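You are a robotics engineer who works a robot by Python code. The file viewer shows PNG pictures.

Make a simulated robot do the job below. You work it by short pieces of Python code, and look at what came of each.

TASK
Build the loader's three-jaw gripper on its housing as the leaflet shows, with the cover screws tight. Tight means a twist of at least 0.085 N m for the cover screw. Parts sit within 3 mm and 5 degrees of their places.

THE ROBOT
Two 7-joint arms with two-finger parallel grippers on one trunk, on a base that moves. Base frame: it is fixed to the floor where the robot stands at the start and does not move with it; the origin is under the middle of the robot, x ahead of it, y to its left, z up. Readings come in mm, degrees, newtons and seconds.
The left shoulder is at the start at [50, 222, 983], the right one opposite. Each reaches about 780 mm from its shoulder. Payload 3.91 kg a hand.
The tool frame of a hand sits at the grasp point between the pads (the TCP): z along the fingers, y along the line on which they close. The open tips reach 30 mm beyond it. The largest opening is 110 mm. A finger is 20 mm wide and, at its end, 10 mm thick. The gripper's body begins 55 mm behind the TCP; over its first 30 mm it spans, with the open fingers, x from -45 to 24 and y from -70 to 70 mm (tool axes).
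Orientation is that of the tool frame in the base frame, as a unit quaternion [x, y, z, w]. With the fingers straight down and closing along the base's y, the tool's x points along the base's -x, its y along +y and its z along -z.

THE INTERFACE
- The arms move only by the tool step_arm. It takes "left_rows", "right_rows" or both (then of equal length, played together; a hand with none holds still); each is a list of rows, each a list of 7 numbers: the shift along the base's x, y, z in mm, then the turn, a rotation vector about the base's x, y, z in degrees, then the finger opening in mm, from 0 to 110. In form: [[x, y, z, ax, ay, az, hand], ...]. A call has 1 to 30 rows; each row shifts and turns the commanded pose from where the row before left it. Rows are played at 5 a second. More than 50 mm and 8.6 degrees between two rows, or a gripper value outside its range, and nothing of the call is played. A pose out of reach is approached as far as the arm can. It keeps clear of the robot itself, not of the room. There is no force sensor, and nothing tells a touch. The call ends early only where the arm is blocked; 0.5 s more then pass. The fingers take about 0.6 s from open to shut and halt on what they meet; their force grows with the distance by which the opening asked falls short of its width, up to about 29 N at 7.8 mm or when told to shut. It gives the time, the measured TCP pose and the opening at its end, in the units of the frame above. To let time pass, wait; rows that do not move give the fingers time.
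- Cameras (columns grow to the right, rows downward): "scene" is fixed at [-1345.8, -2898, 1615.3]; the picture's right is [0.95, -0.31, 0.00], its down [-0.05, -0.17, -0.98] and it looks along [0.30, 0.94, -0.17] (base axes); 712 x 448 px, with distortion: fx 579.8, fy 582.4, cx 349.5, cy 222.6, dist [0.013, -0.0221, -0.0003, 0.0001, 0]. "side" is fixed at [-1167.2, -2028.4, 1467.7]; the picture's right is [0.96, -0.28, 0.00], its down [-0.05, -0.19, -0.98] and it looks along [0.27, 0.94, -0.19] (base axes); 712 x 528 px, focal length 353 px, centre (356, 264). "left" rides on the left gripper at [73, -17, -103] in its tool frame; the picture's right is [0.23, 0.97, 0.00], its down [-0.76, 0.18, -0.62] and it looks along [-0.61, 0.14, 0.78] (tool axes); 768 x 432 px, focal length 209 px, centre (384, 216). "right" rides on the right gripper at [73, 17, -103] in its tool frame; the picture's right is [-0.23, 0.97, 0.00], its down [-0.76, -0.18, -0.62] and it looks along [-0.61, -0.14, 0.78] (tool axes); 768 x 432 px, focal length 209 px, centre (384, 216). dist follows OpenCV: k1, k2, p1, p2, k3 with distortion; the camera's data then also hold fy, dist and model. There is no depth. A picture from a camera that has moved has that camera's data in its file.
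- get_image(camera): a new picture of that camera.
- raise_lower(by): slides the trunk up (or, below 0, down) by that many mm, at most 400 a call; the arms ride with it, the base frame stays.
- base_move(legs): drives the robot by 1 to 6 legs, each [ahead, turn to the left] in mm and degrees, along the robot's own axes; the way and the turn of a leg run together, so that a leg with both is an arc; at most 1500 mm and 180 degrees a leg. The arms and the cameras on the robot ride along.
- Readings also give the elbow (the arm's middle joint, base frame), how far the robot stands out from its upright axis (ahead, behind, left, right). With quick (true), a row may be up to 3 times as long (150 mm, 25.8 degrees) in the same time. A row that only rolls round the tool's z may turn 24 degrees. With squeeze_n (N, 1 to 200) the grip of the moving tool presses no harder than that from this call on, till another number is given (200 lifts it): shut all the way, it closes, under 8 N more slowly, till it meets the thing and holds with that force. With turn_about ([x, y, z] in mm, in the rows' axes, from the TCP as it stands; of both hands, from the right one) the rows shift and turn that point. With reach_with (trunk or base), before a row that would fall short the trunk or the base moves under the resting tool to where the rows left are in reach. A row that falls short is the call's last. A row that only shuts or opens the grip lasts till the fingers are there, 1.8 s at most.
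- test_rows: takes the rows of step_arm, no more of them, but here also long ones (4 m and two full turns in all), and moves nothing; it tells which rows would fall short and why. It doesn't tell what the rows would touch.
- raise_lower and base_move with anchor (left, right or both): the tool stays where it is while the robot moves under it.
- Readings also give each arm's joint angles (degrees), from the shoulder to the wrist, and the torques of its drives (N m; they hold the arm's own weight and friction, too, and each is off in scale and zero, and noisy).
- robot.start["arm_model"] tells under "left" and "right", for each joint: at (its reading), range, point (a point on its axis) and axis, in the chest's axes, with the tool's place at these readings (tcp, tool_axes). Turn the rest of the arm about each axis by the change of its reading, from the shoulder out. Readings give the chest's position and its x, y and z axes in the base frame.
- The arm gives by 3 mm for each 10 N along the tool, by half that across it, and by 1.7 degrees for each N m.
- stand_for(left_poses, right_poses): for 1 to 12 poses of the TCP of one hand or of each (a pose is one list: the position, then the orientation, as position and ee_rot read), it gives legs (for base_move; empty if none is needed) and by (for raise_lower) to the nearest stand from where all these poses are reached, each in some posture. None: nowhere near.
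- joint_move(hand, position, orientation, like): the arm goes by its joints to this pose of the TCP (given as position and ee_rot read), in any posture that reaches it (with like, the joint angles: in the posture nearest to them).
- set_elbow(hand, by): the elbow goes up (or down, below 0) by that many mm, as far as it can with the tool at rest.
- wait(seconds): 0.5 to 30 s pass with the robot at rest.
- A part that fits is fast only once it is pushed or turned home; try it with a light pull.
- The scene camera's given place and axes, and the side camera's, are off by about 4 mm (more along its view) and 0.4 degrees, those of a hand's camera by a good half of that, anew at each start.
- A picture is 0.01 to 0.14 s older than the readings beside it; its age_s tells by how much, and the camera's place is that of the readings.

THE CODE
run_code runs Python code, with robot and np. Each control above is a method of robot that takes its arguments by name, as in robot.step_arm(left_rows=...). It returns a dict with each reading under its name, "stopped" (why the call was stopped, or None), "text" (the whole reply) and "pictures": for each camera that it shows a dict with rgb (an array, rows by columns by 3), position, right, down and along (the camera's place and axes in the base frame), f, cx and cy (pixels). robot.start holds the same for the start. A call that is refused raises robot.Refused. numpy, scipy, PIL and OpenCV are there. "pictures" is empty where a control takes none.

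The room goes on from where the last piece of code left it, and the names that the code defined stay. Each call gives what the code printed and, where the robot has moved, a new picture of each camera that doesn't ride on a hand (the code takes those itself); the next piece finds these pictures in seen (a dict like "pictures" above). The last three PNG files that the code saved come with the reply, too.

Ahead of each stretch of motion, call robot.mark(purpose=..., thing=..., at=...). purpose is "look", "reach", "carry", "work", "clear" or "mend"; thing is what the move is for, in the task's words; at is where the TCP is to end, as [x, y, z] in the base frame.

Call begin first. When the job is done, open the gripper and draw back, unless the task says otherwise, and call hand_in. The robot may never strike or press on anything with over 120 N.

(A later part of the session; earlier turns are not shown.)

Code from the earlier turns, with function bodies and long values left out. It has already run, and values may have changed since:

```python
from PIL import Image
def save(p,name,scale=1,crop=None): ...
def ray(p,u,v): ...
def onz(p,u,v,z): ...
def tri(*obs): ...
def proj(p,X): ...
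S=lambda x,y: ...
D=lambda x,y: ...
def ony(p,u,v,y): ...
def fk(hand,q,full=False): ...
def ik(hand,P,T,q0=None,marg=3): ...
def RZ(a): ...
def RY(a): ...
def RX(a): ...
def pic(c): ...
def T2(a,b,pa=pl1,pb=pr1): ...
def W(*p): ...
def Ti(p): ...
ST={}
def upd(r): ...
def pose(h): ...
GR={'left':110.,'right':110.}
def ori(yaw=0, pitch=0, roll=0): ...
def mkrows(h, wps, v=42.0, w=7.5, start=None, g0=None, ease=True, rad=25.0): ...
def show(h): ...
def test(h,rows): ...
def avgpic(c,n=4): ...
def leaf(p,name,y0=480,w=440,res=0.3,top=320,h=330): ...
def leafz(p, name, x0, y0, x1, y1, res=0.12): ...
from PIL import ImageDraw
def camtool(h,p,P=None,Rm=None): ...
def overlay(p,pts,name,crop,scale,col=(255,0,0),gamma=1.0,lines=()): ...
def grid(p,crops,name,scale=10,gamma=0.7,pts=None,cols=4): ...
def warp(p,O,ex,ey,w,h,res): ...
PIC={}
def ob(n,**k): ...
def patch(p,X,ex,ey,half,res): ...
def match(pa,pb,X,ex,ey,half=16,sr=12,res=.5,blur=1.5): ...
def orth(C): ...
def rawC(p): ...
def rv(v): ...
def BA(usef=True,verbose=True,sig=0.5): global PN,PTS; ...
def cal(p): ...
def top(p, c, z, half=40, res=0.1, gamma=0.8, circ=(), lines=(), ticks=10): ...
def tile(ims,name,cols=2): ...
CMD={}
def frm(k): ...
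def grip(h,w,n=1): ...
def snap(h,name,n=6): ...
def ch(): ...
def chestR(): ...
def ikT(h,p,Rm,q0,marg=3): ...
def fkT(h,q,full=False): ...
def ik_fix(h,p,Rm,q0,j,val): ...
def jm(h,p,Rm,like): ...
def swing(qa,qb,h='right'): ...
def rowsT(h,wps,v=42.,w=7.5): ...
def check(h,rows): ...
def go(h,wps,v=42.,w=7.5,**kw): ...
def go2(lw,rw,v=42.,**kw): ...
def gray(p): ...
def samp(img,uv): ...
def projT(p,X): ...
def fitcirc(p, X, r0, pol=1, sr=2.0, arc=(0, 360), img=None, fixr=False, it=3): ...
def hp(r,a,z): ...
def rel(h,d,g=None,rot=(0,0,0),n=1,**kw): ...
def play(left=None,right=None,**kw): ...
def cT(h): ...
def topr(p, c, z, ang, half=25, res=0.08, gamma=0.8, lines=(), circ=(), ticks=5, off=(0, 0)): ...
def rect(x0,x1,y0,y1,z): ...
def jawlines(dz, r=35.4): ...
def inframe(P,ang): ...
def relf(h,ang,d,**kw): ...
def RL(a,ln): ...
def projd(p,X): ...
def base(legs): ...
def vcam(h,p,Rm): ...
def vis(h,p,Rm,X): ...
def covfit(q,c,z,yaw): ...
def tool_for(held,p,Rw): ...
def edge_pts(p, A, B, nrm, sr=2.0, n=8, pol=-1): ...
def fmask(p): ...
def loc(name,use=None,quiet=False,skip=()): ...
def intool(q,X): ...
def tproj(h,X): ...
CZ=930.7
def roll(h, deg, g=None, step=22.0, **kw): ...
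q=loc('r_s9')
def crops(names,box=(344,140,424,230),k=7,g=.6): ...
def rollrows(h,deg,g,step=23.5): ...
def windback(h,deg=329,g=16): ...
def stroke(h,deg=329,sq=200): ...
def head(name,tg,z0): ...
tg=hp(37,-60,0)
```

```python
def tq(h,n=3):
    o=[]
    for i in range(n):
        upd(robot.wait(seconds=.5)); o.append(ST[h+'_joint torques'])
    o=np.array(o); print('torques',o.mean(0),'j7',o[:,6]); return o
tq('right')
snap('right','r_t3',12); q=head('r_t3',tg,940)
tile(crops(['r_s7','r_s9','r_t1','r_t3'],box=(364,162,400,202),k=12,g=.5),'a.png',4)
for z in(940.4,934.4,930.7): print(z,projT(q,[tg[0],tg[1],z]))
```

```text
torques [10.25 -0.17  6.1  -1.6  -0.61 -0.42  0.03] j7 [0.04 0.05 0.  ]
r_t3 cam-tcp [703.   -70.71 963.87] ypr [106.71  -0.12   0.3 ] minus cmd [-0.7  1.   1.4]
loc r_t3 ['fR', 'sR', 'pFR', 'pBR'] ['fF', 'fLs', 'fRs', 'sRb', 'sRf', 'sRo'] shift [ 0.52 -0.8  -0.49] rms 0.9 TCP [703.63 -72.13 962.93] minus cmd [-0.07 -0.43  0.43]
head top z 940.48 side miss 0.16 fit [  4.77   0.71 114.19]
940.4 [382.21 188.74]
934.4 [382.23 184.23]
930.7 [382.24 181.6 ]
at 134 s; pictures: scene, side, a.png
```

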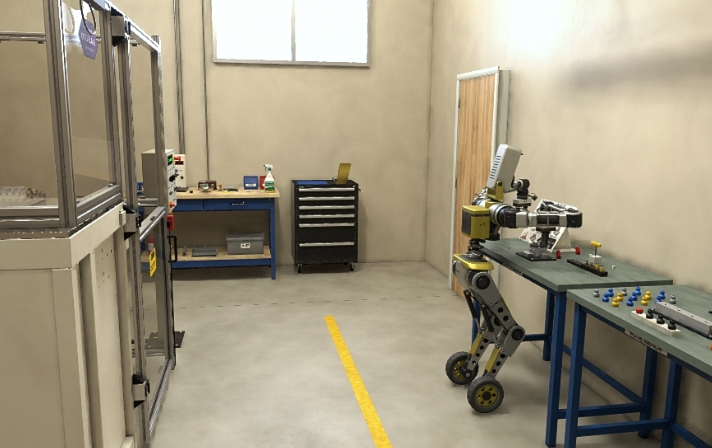

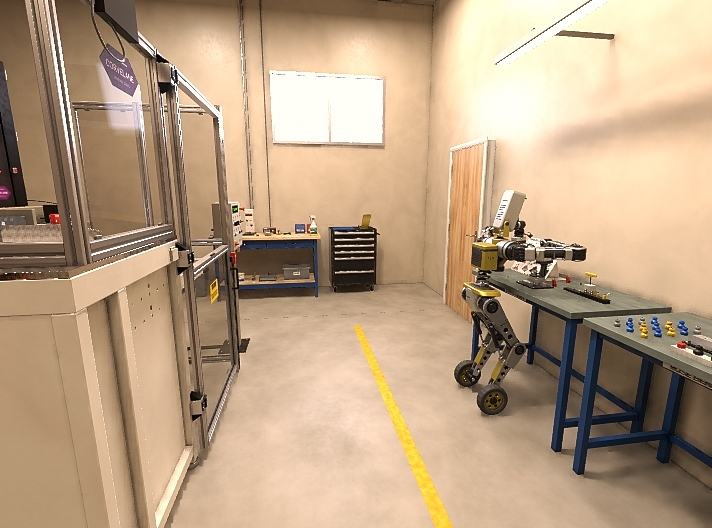

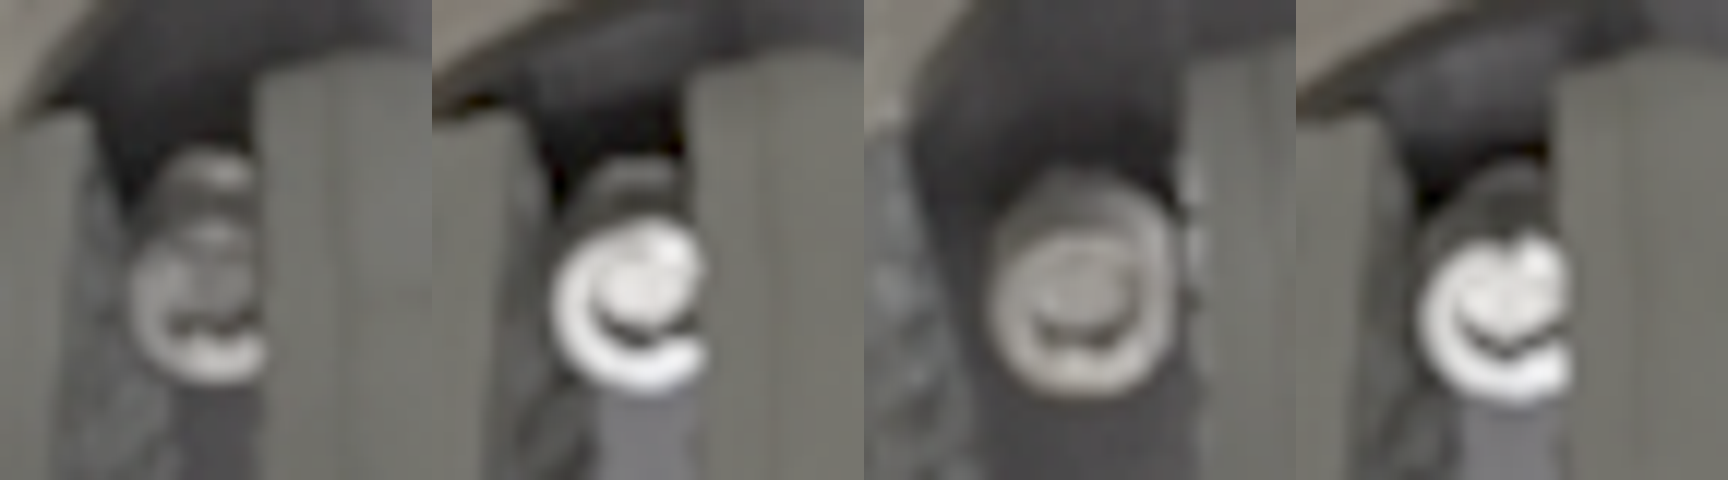

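```python
rel('right',(0,0,3)); print(ST['right_joint torques'])
snap('right','r_t4',8); q=head('r_t4',tg,940.5)
tile(crops(['r_t3','r_t4'],box=(364,162,400,202),k=12,g=.5),'a.png',4)
```

```text
right T [703.1 -71.9 962.8] yaw,pitch,roll [106.7   0.    0.3] w 8.6 q [ 94.  36. -85. 127. -83.  94. 165.] t 134.2
   meas-cmd [-0.6 -0.2 -2.7] rot [-0.1  0.3 -0.3]
[12.63, -0.27, 8.35, -1.79, -0.39, -0.06, 0.05]
r_t4 cam-tcp [703.06 -70.73 963.85] ypr [106.69  -0.12   0.4 ] minus cmd [-0.6  1.  -1.7]
loc r_t4 ['fR', 'sR', 'pFL', 'pFR', 'pBR'] ['fF', 'fLs', 'fRs', 'sRb', 'sRf', 'sRo'] shift [ 0.58 -0.66 -0.28] rms 0.82 TCP [703.72 -72.06 963.08] minus cmd [ 0.02 -0.37 -2.42]
head top z 940.68 side miss 0.22 fit [  4.75   0.71 117.5 ]
at 134 s; pictures: scene, side, a.png
```

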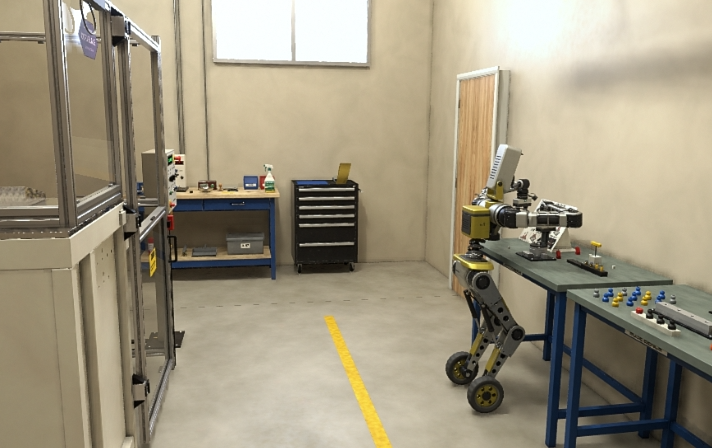

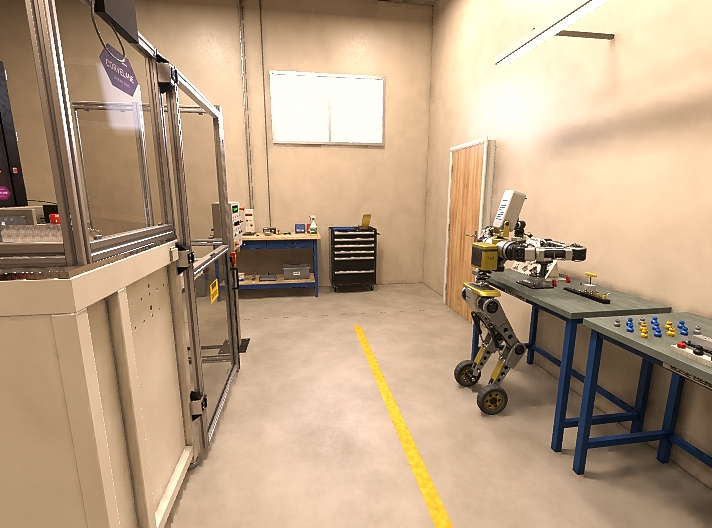

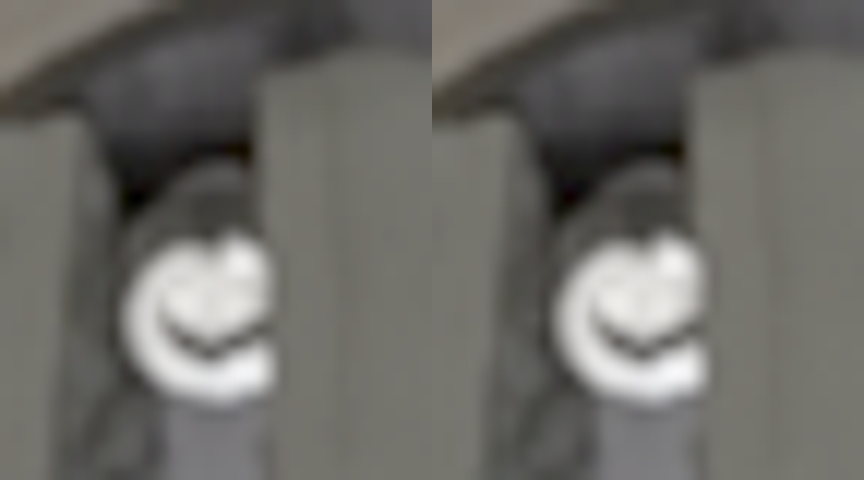

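```python
robot.mark(purpose='clear',thing='a cover screw',at=list(W(703,-72,995)))
play(right=[[0,0,-2.5,0,0,0,0.],[0,0,0,0,0,0,18.]])
robot.mark(purpose='reach',thing='the second cover screw',at=list(W(804.3,-239.8,906)))
c=cT('right')
go('right',[((c[0],c[1],995),ori(-245),20),((775,-195,1000),ori(-160),22),((804.3,-239.8,960),ori(-128),None),((804.3,-239.8,925),ori(-125),22)],w=8.3)
def screwpic(name,xy):
    snap('right',name); q=cal(name); f=fitcirc(q,(xy[0],xy[1],882.3),5,pol=-1,sr=3); print(f); return q,f
q,f=screwpic('r_u1',(804.3,-239.8)); print(f[0]-Ti(q['Pt']))
tile([top(q,(804.3,-239.8),882.3,15,.05,gamma=.6)],'a.png')
```

```text
right T [702.5 -71.3 963.4] yaw,pitch,roll [107.2  -0.1   0.2] w 17.5 q [ 94.  36. -85. 127. -83.  94. 165.] t 134.9
   meas-cmd [-1.2  0.4  0.4] rot [-0.2  0.1  0.2]
right T [ 804.2 -240.8  923. ] yaw,pitch,roll [-125.    -0.2   -0.1] w 21.4 q [ 82.  60. -81. 110. -93.  93.  -5.] t 138.7
   meas-cmd [-0.1 -1.  -2. ] rot [ 0.2 -0.   0. ]
r_u1 cam-tcp [ 802.48 -239.66  924.73] ypr [-125.05   -0.02   -0.14] minus cmd [-1.8  0.1 -0.3]
(array([ 802.22, -240.2 ,  882.3 ]), np.float64(4.761537310298123), 0.8333333333333333, 87.04874305435567)
[ -0.26  -0.54 -42.43]
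at 139 s; pictures: scene, side, a.png
```

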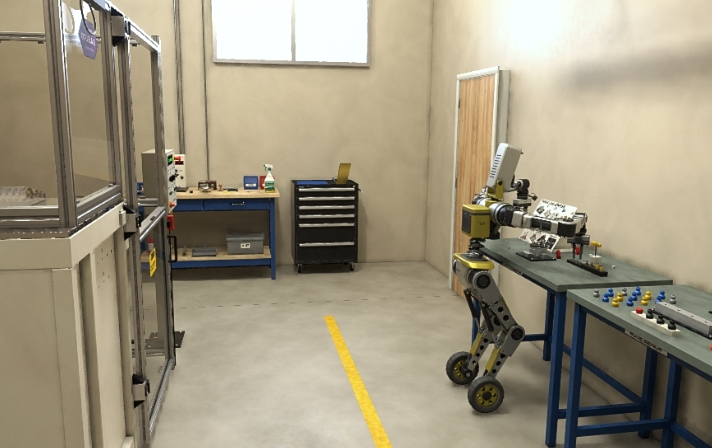

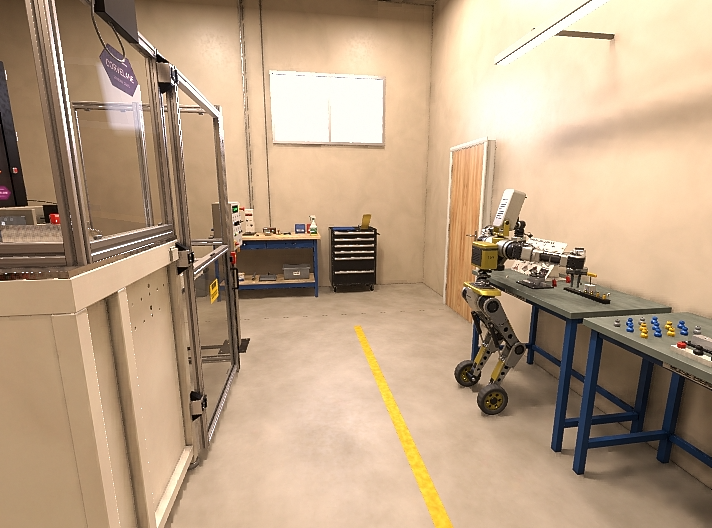

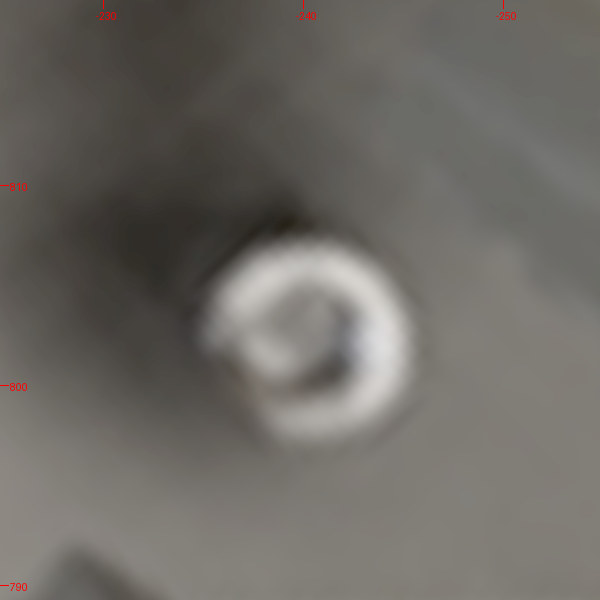

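```python
def pickscrew(d,tg,yaw_mid,yaw_end,name):
    c=cT('right')
    go('right',[((c[0]+d[0],c[1]+d[1],906.2),None,19)],v=14)
    play(right=grip('right',0),squeeze_n=25)
    assert 7.5<ST['right_gripper_width']<11.5
    snap('right',name+'g')
    robot.mark(purpose='carry',thing='a cover screw',at=list(W(tg[0],tg[1],965)))
    c=cT('right')
    rows=[[0,0,7.,0,0,0,0.],[0,0,13.,0,0,0,0.]]
    st=(CMD['right'][0]+[0,0,20],CMD['right'][1])
    rows+=mkrows('right',[(W(c[0]-10,c[1]+15,975),ori(yaw_mid),None),(W(tg[0]+10,tg[1]-25,1002),ori(yaw_end-15),None),(W(tg[0],tg[1],995),ori(yaw_end-3),None),(W(tg[0],tg[1],980),ori(yaw_end),None)],start=st,w=8.3)
    check('right',rows); play(right=rows)
    snap('right',name); q=loc(name)
    save(q,'r.png',5,(264,80,504,260))
    tile([top(q,tg,CZ,20,.06,gamma=.6,circ=[(tg[0],tg[1],CZ,3.9),(*Ti(q['Pt']+q['Rt']@[0,0,44.3]),3,(255,0,0)),(*Ti(q['Pt']+q['Rt']@[0,0,23.7]),5,(255,0,0))])],'a.png'); print('need',tg[:2]-Ti(q['Pt']+q['Rt']@[0,0,44.3])[:2])
pickscrew((-.25,-.5),hp(37,60,0),-105,5,'r_u2')
```

```text
right T [ 802.7 -239.7  906.9] yaw,pitch,roll [-125.    -0.    -0.1] w 18.8 q [ 80.  60. -82. 110. -95.  91.  -5.] t 139.7
   meas-cmd [-1.4  0.6  0.7] rot [0.1 0.1 0. ]
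right T [ 802.6 -239.6  906.9] yaw,pitch,roll [-125.    -0.    -0.1] w 8.7 q [ 80.  60. -82. 110. -95.  91.  -5.] t 140.8
   meas-cmd [-1.4  0.7  0.7] rot [0.1 0.1 0. ]
r_u2g cam-tcp [ 802.72 -239.88  907.22] ypr [-125.22    0.14   -0.12] minus cmd [-1.3  0.4  1. ]
right T [702.3  -9.  980.5] yaw,pitch,roll [ 5.2 -0.1  0.2] w 8.6 q [ 92.  22. -82. 119. -84.  97. -88.] t 145.3
   meas-cmd [-0.9 -1.4  0.5] rot [0.2 0.1 0.2]
r_u2 cam-tcp [704.09  -8.63 980.51] ypr [5.1  0.02 0.1 ] minus cmd [ 0.9 -1.   0.5]
loc r_u2 ['fR', 'fL', 'sL', 'pFR', 'pBL'] ['fLs', 'fRs', 'sLb', 'sLf', 'sLo', 'sRf', 'sRo'] shift [-0.7   0.83 -0.19] rms 0.43 TCP [703.24  -7.78 980.2 ] minus cmd [ 0.04 -0.12  0.2 ]
need [0.02 0.04]
at 145 s; pictures: scene, side, r.png, a.png
```

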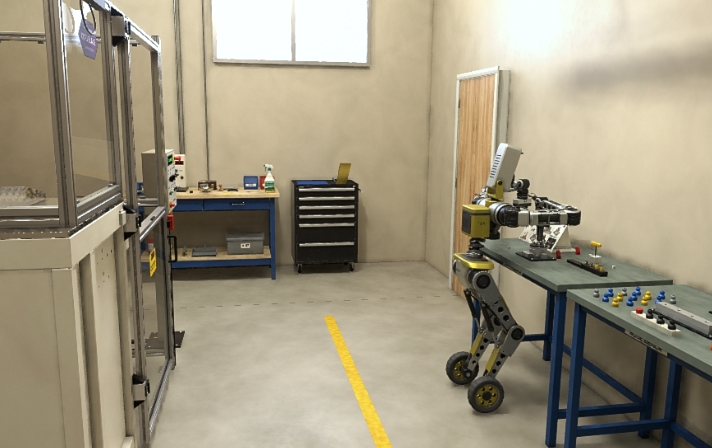

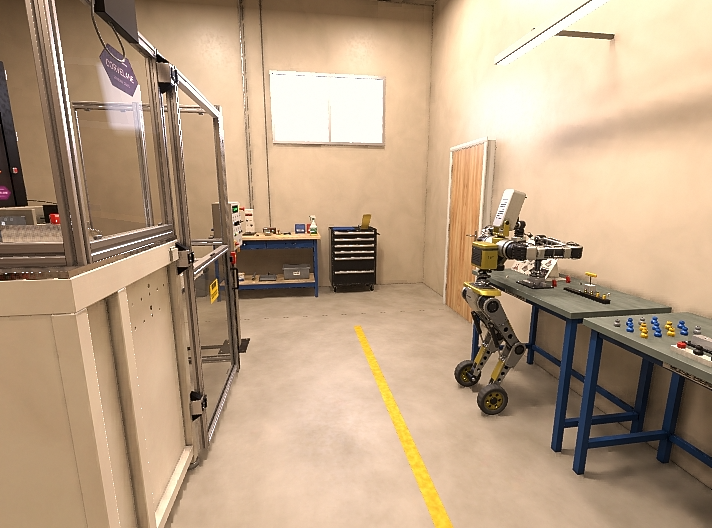

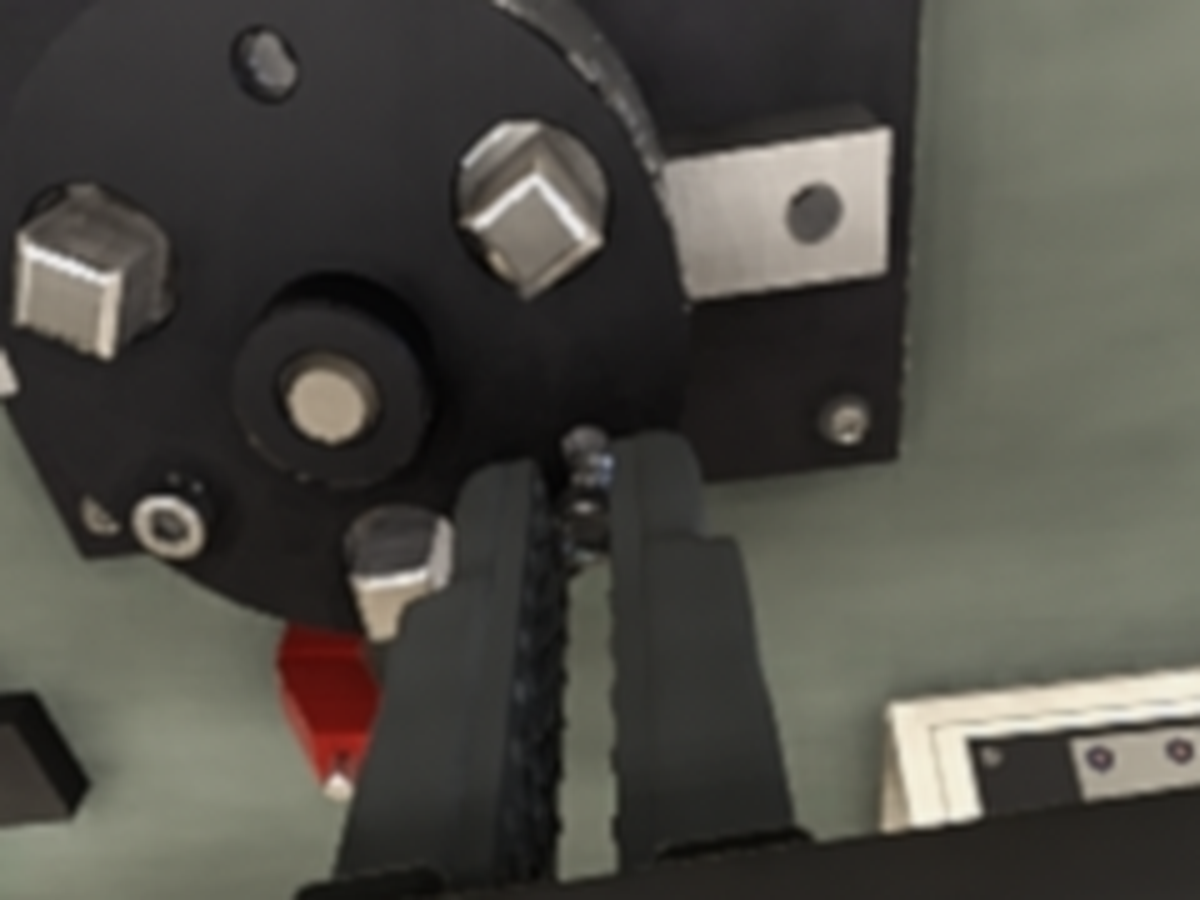

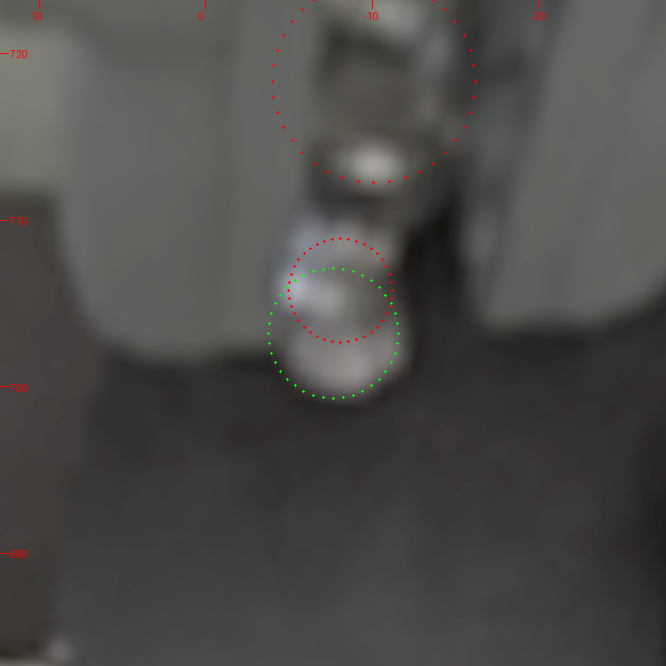

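```python
def startscrew(name,tg,d=(0,0),deg=220):
    dz=962.6-cT('right')[2]
    play(right=[[*W(d[0],d[1],-2.5),0,0,0,0.]]+[[0,0,(dz+2.5+2)/3,0,0,0,0.]]*3+[[0,0,-2.,0,0,0,0.]])
    snap('right',name+'a'); q=loc(name+'a'); print(ST['right_joint torques'])
    assert q['Pt'][2]<966.5
    robot.mark(purpose='work',thing='a cover screw',at=list(W(tg[0],tg[1],963)))
    roll('right',-deg,squeeze_n=200); snap('right',name+'b'); q=loc(name+'b'); z1=q['Pt'][2]
    rel('right',(0,0,4)); snap('right',name+'c'); q=loc(name+'c'); print('rose by',q['Pt'][2]-z1,ST['right_joint torques'])
    tile(crops([name+'a',name+'b',name+'c'],box=(364,162,400,202),k=12,g=.5),'a.png',4)
startscrew('r_u3',hp(37,60,0))
```

```text
right T [703.3  -8.9 964.8] yaw,pitch,roll [ 5.2 -0.1  0.2] w 8.7 q [ 90.  22. -83. 120. -86.  96. -88.] t 146.5
   meas-cmd [ 0.1 -1.2  2.2] rot [0.2 0.1 0.2]
r_u3a cam-tcp [702.8   -6.37 965.21] ypr [5.25 0.05 0.23] minus cmd [-0.4  1.3  2.6]
loc r_u3a ['fR', 'fL', 'sL', 'pFR', 'pBL'] ['fLs', 'fRs', 'sLb', 'sLf', 'sLo', 'sRf', 'sRo'] shift [ 0.36 -1.05 -0.41] rms 0.47 TCP [703.11  -7.61 964.77] minus cmd [-0.09  0.05  2.17]
[9.04, -0.36, 4.76, -0.5, -0.08, -0.04, -0.02]
right T [703.3  -8.2 964.1] yaw,pitch,roll [145.3   0.2  -0.2] w 8.6 q [ 96.  22. -88. 120. -83.  91. 132.] t 149.0
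   meas-cmd [ 0.1 -0.5  1.5] rot [0.2 0.1 0.3]
   torque7 0.02
r_u3b cam-tcp [702.04  -6.41 963.45] ypr [145.1   -0.01  -0.17] minus cmd [-1.2  1.3  0.9]
loc r_u3b ['sR', 'pFR', 'pBL'] ['fRs', 'sRb', 'sRf', 'sRo'] shift [ 1.14 -1.44  0.19] rms 0.73 TCP [703.09  -7.97 963.62] minus cmd [-0.11 -0.31  1.02]
right T [703.4  -8.2 964.2] yaw,pitch,roll [145.3   0.3  -0. ] w 8.6 q [ 96.  22. -88. 120. -83.  91. 132.] t 149.3
   meas-cmd [ 0.2 -0.5 -2.4] rot [0.2 0.2 0.3]
r_u3c cam-tcp [702.14  -7.14 963.68] ypr [145.11   0.14   0.07] minus cmd [-1.1  0.5 -2.9]
loc r_u3c ['sR', 'pFR', 'pBL'] ['fRs', 'sRb', 'sRf', 'sRo'] shift [ 1.22 -0.44  0.  ] rms 0.84 TCP [703.21  -7.76 963.64] minus cmd [ 0.01 -0.1  -2.96]
rose by 0.02681321872432818 [12.45, 0.58, 7.62, -1.51, -0.29, 0.49, -0.02]
at 149 s; pictures: scene, side, a.png
```

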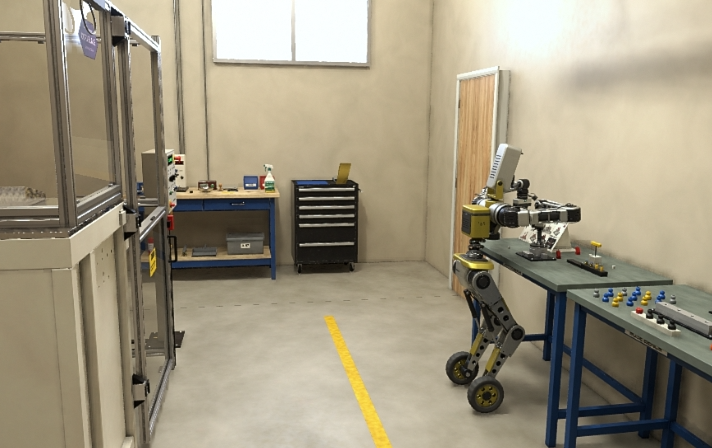

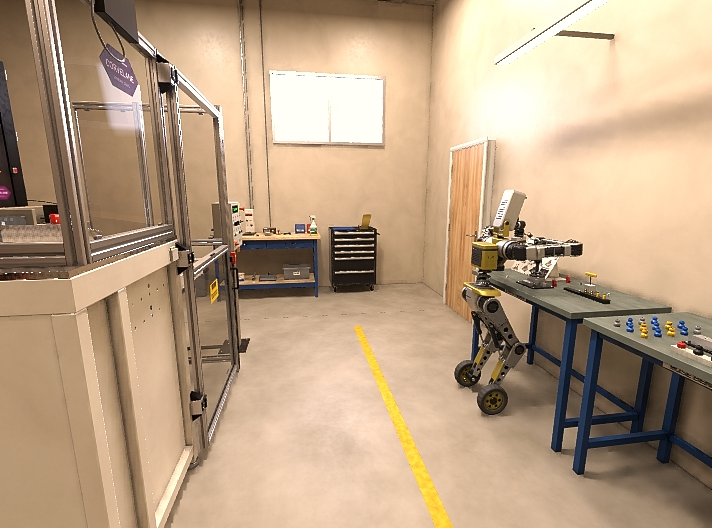

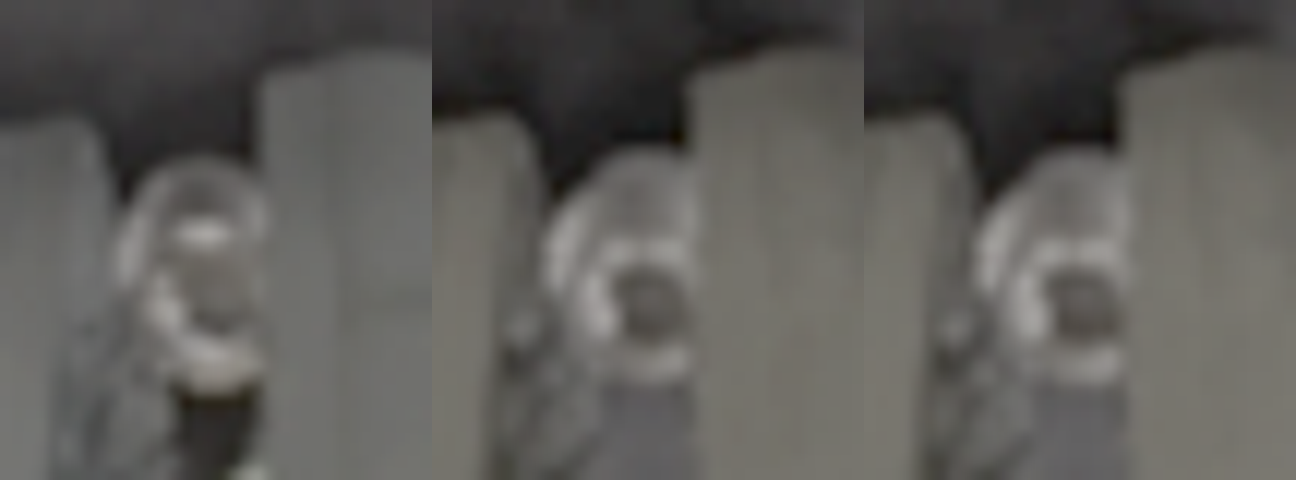

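```python
t1=hp(37,-60,0)
for k in('r_u2','r_u3a','r_u3b'): head(k,t1,940)
def side(k,tg,z0=925,z1=950,half=12,res=.05,g=.45):
    q=cal(k); o=Ti(q['position']); d=np.array([tg[0]-o[0],tg[1]-o[1],0]); el=np.degrees(np.arctan2(o[2]-935,np.linalg.norm(d))); d/=np.linalg.norm(d); r_=np.array([d[1],-d[0],0])
    a=warp(q,W(np.array([tg[0],tg[1],z1])-half*r_),W(r_),np.array([0,0,-1.]),2*half,z1-z0,res)
    im=Image.fromarray((255*(a/255.)**g).astype(np.uint8)); dr=ImageDraw.Draw(im)
    for z in range(int(z0),int(z1)+1,5): dr.line([0,(z1-z)/res,10,(z1-z)/res],fill=(255,0,0)); dr.text((12,(z1-z)/res-5),str(z),fill=(255,0,0))
    print(k,'elev',round(el)); return im
tile([side(k,t1,915,955,res=.06) for k in('r_u2','r_u3a','r_u3b')],'a.png',3)
```

```text
loc r_u2 ['fR', 'fL', 'sL', 'pFR', 'pBL'] ['fLs', 'fRs', 'sLb', 'sLf', 'sLo', 'sRf', 'sRo'] shift [-0.7   0.83 -0.19] rms 0.43 TCP [703.24  -7.78 980.2 ] minus cmd [ 0.04 -0.12  0.2 ]
head top z 939.59 side miss 0.09 fit [ 5.17  0.98 94.02]
loc r_u3a ['fR', 'fL', 'sL', 'pFR', 'pBL'] ['fLs', 'fRs', 'sLb', 'sLf', 'sLo', 'sRf', 'sRo'] shift [ 0.36 -1.05 -0.41] rms 0.47 TCP [703.11  -7.61 964.77] minus cmd [-0.09  0.05  2.17]
head top z 939.53 side miss 0.14 fit [  5.1    0.9  102.92]
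loc r_u3b ['sR', 'pFR', 'pBL'] ['fRs', 'sRb', 'sRf', 'sRo'] shift [ 1.14 -1.44  0.19] rms 0.73 TCP [703.09  -7.97 963.62] minus cmd [-0.11 -0.31  1.02]
head top z 939.51 side miss 0.0 fit [  4.7    1.   180.87]
r_u2 elev 54
r_u3a elev 51
r_u3b elev 69
at 149 s; pictures: a.png
```

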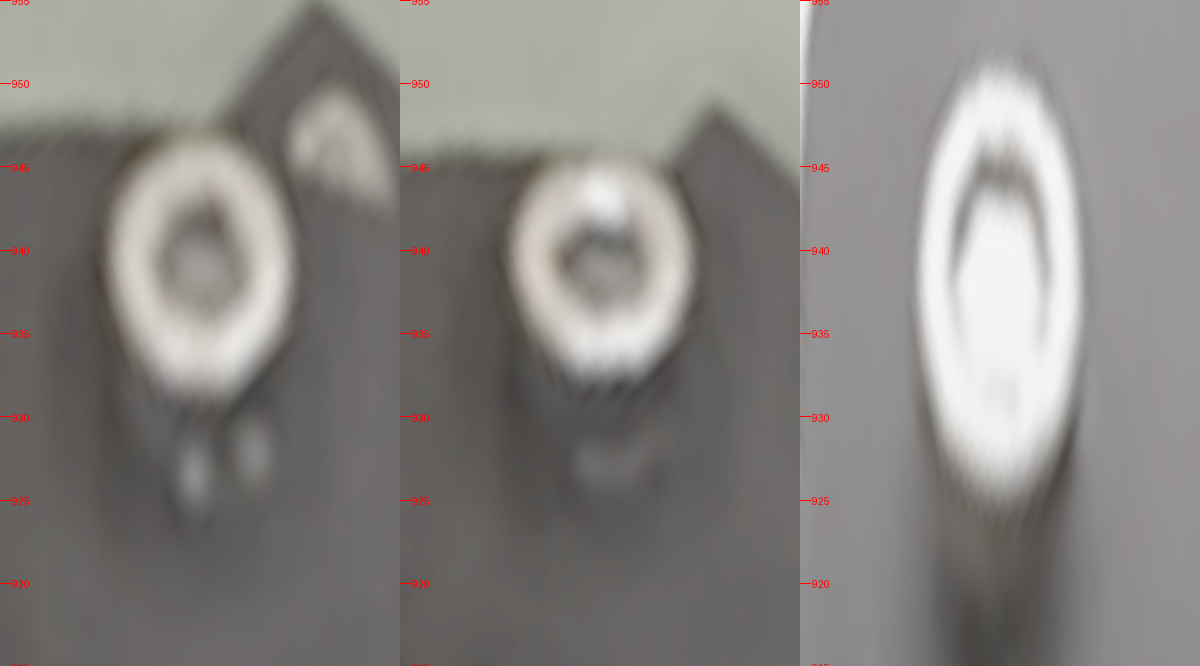

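```python
robot.mark(purpose='clear',thing='a cover screw',at=list(W(703,-8,995)))
play(right=[[0,0,-3.,0,0,0,0.],[0,0,0,0,0,0,18.]])
robot.mark(purpose='reach',thing='the third cover screw',at=list(W(804.3,-284.8,906)))
c=cT('right')
go('right',[((c[0],c[1],997),ori(-208),20),((780,-240,1000),ori(-135),22),((804.3,-284.8,960),ori(-112),None),((804.3,-284.8,925),ori(-110),22)],w=8.3)
q,f=screwpic('r_v1',(804.3,-284.8)); d=f[0]-Ti(q['Pt']); print(d)
assert np.abs(d[:2]).max()<2.5 and f[2]>.7
pickscrew(d[:2],hp(37,180,0),-95,5,'r_v2')
```

```text
right T [703.8  -7.5 964.6] yaw,pitch,roll [145.3  -0.2  -0.2] w 17.6 q [ 96.  22. -88. 120. -84.  91. 132.] t 150.4
   meas-cmd [0.6 0.2 1. ] rot [ 0.1 -0.2  0.3]
right T [ 802.9 -287.5  925.9] yaw,pitch,roll [-109.8   -0.     0.2] w 21.6 q [ 83.  66. -82. 109. -92.  92. -28.] t 153.9
   meas-cmd [-1.4 -2.7  0.9] rot [-0.  -0.2  0.2]
r_v1 cam-tcp [ 802.68 -286.37  925.09] ypr [-110.06   -0.06    0.18] minus cmd [-1.6 -1.6  0.1]
(array([ 802.95, -285.98,  882.3 ]), np.float64(4.924081805988898), 1.0, 113.88602406980249)
[  0.27   0.38 -42.79]
right T [ 803.7 -285.   905.5] yaw,pitch,roll [-109.8   -0.     0.2] w 18.6 q [ 81.  66. -83. 108. -94.  89. -28.] t 154.7
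   meas-cmd [-0.9 -0.6 -0.7] rot [-0.  -0.2  0.2]
right T [ 803.7 -285.2  905.4] yaw,pitch,roll [-110.    -0.     0.2] w 8.8 q [ 81.  66. -83. 108. -94.  89. -28.] t 155.8
   meas-cmd [-0.9 -0.8 -0.8] rot [-0.  -0.2  0. ]
r_v2g cam-tcp [ 802.27 -284.37  906.34] ypr [-110.05   -0.11    0.11] minus cmd [-2.3  0.   0.1]
right T [647.5 -39.7 979. ] yaw,pitch,roll [ 4.9  0.1 -0.1] w 9.0 q [ 92.  27. -79. 133. -81.  98. -78.] t 159.7
   meas-cmd [-0.2 -0.  -1. ] rot [-0.1 -0.1 -0.1]
r_v2 cam-tcp [646.9  -40.82 979.68] ypr [4.69 0.16 0.09] minus cmd [-0.8 -1.1 -0.3]
loc r_v2 ['fR', 'fL', 'sR', 'sL', 'pFL', 'pFR', 'pBL'] ['fF', 'fLs', 'fRs', 'sLb', 'sLf', 'sLo', 'sRb', 'sRf', 'sRo'] shift [ 0.48  0.92 -0.54] rms 0.7 TCP [647.37 -39.83 979.13] minus cmd [-0.33 -0.13 -0.87]
need [0.22 0.06]
at 160 s; pictures: scene, side, r.png, a.png
```

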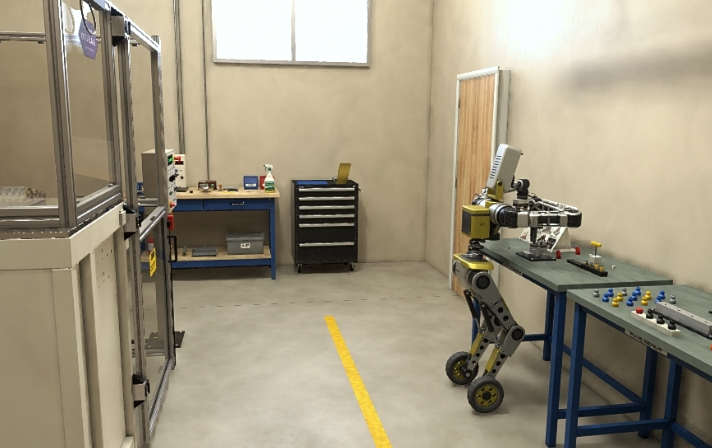

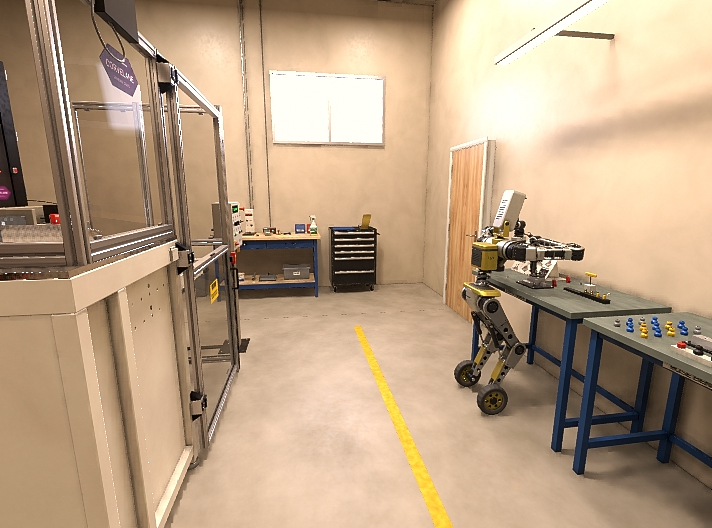

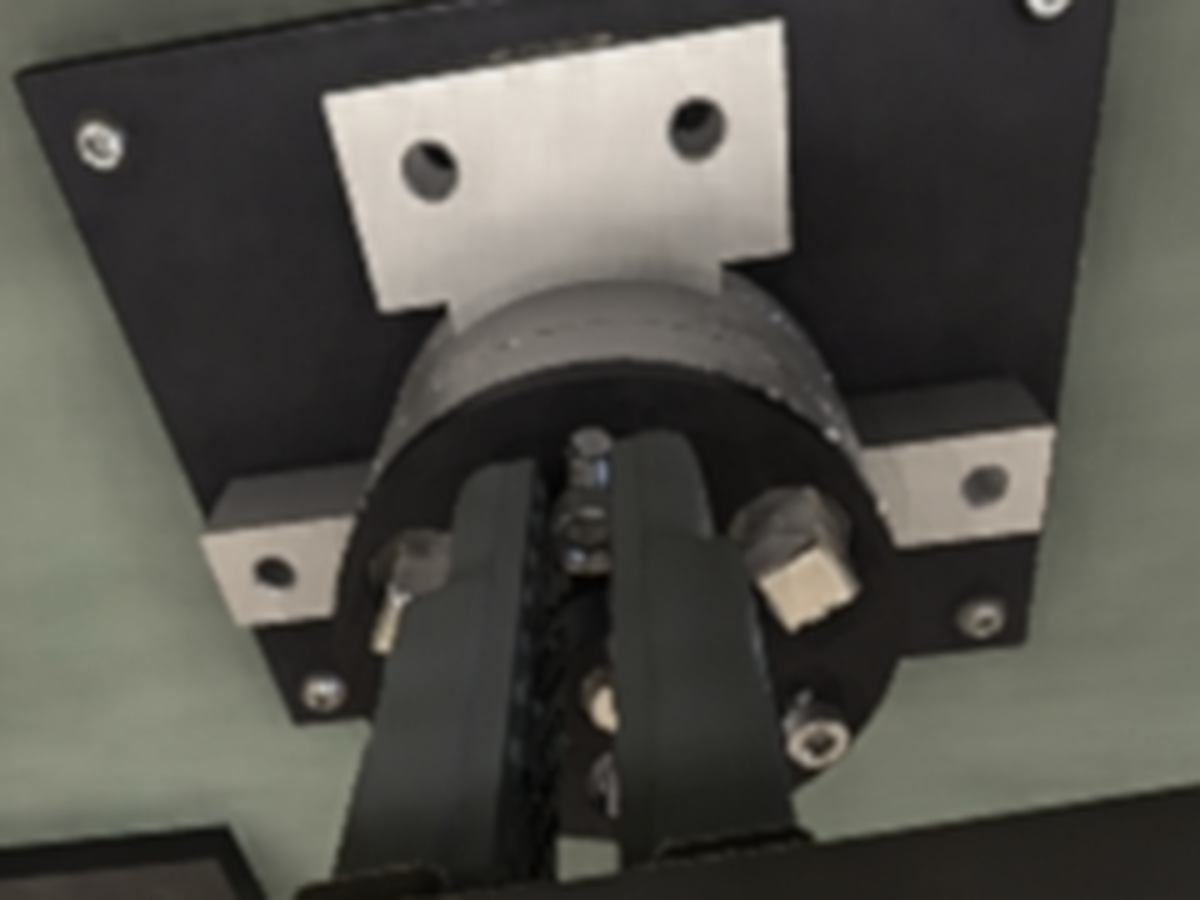

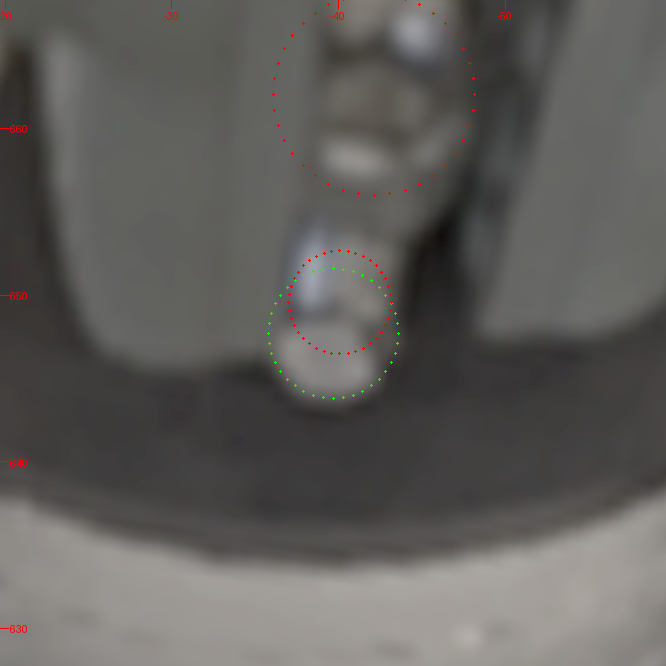

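```python
startscrew('r_v3',hp(37,180,0),d=(-0.4,0.05))
```

```text
right T [648.3 -40.  965.2] yaw,pitch,roll [4.8 0.2 0. ] w 8.8 q [ 90.  27. -81. 134. -84.  97. -77.] t 160.8
   meas-cmd [ 1.  -0.4  2.6] rot [ 0.  -0.2 -0.2]
r_v3a cam-tcp [647.02 -39.71 965.25] ypr [4.55 0.22 0.13] minus cmd [-0.3 -0.1  2.6]
loc r_v3a ['fR', 'fL', 'sR', 'sL', 'pFL', 'pFR'] ['fF', 'fLs', 'fRs', 'sLb', 'sLf', 'sLo', 'sRb', 'sRf', 'sRo'] shift [ 0.13 -0.01 -0.72] rms 0.6 TCP [647.15 -39.6  964.52] minus cmd [-0.15  0.05  1.92]
[7.78, 0.5, 3.79, -0.34, 0.01, -0.2, -0.06]
right T [646.5 -40.1 964.7] yaw,pitch,roll [145.   -0.2  -0.2] w 8.5 q [ 98.  28. -88. 134. -82.  89. 141.] t 163.3
   meas-cmd [-0.8 -0.4  2.1] rot [ 0.1 -0.2  0. ]
   torque7 0.02
r_v3b cam-tcp [645.82 -38.27 964.14] ypr [145.1   -0.19  -0.22] minus cmd [-1.5  1.4  1.5]
loc r_v3b ['fR', 'sR', 'pFR', 'pBL'] ['fF', 'fRs', 'sLo', 'sRb', 'sRf', 'sRo'] shift [ 1.81 -0.58 -0.17] rms 0.4 TCP [647.66 -39.57 963.56] minus cmd [0.36 0.08 0.96]
right T [646.5 -40.2 964.7] yaw,pitch,roll [145.   -0.   -0.3] w 8.5 q [ 98.  28. -88. 134. -82.  89. 141.] t 163.7
   meas-cmd [-0.8 -0.5 -1.9] rot [ 0.2 -0.2  0. ]
r_v3c cam-tcp [645.98 -40.46 964.74] ypr [144.9   -0.03  -0.19] minus cmd [-1.3 -0.8 -1.9]
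loc r_v3c ['fR', 'sR', 'pFR', 'pBL'] ['fF', 'fRs', 'sLo', 'sRb', 'sRf', 'sRo'] shift [ 2.12  0.63 -1.3 ] rms 0.48 TCP [647.92 -40.02 963.42] minus cmd [ 0.62 -0.37 -3.18]
rose by -0.1415325052666958 [10.81, 1.7, 6.19, -1.12, 0.12, 0.92, -0.06]
at 164 s; pictures: scene, side, a.png
```

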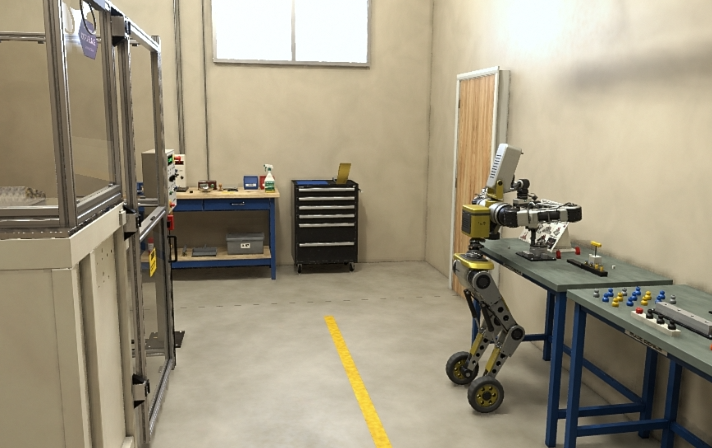

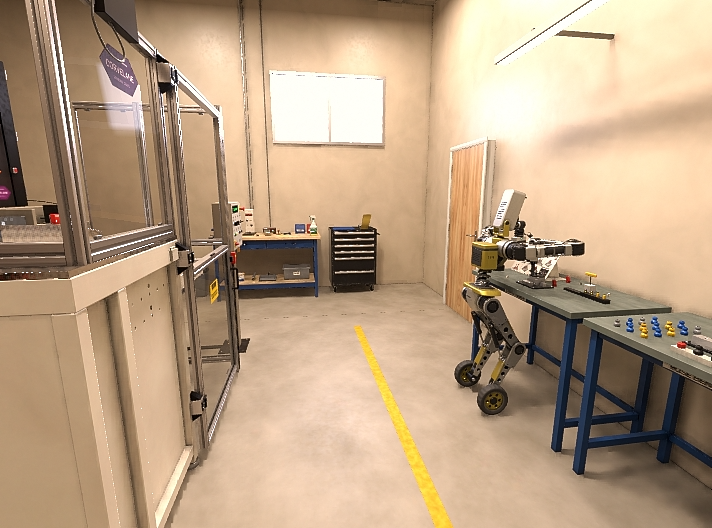

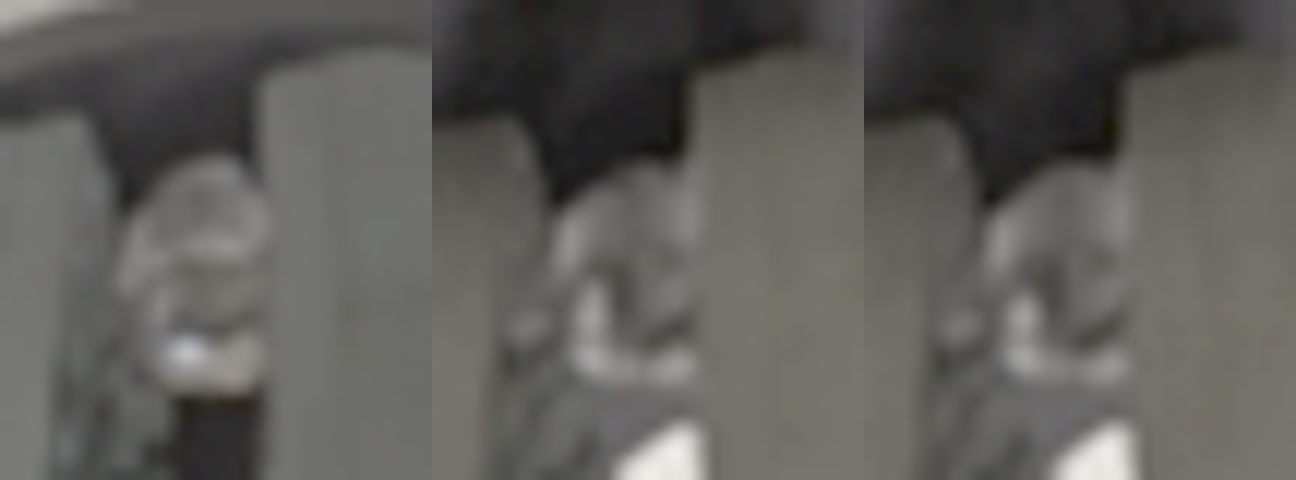

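```python
def T3(**k):
    X,e=tri(*[(cal(n),uv[0]/2,uv[1]/2) for n,uv in k.items()]); return Ti(X).round(1),e
print('shaft at block',T3(r_park=(1032,372),r_park2=(984,292),r_piston2=(1322,380),r_piston=(1155,465),pl1=(457,327)))
tile([top(k,(913,-242),z,62,.2) for z in(968,978) for k in('r_park','r_park2','pl1')],'a.png',3)
tile([side(k,(913,-242),860,1000,half=62,res=.2,g=.8) for k in('r_park','r_park2','r_piston')],'b.png',3)
```

```text
shaft at block (array([ 914.3, -240.3,  904.5]), [0.9, 0.8, 0.7, 1.1, 1.4])
r_park elev 43
r_park2 elev 54
r_piston elev 29
at 164 s; pictures: a.png, b.png
```

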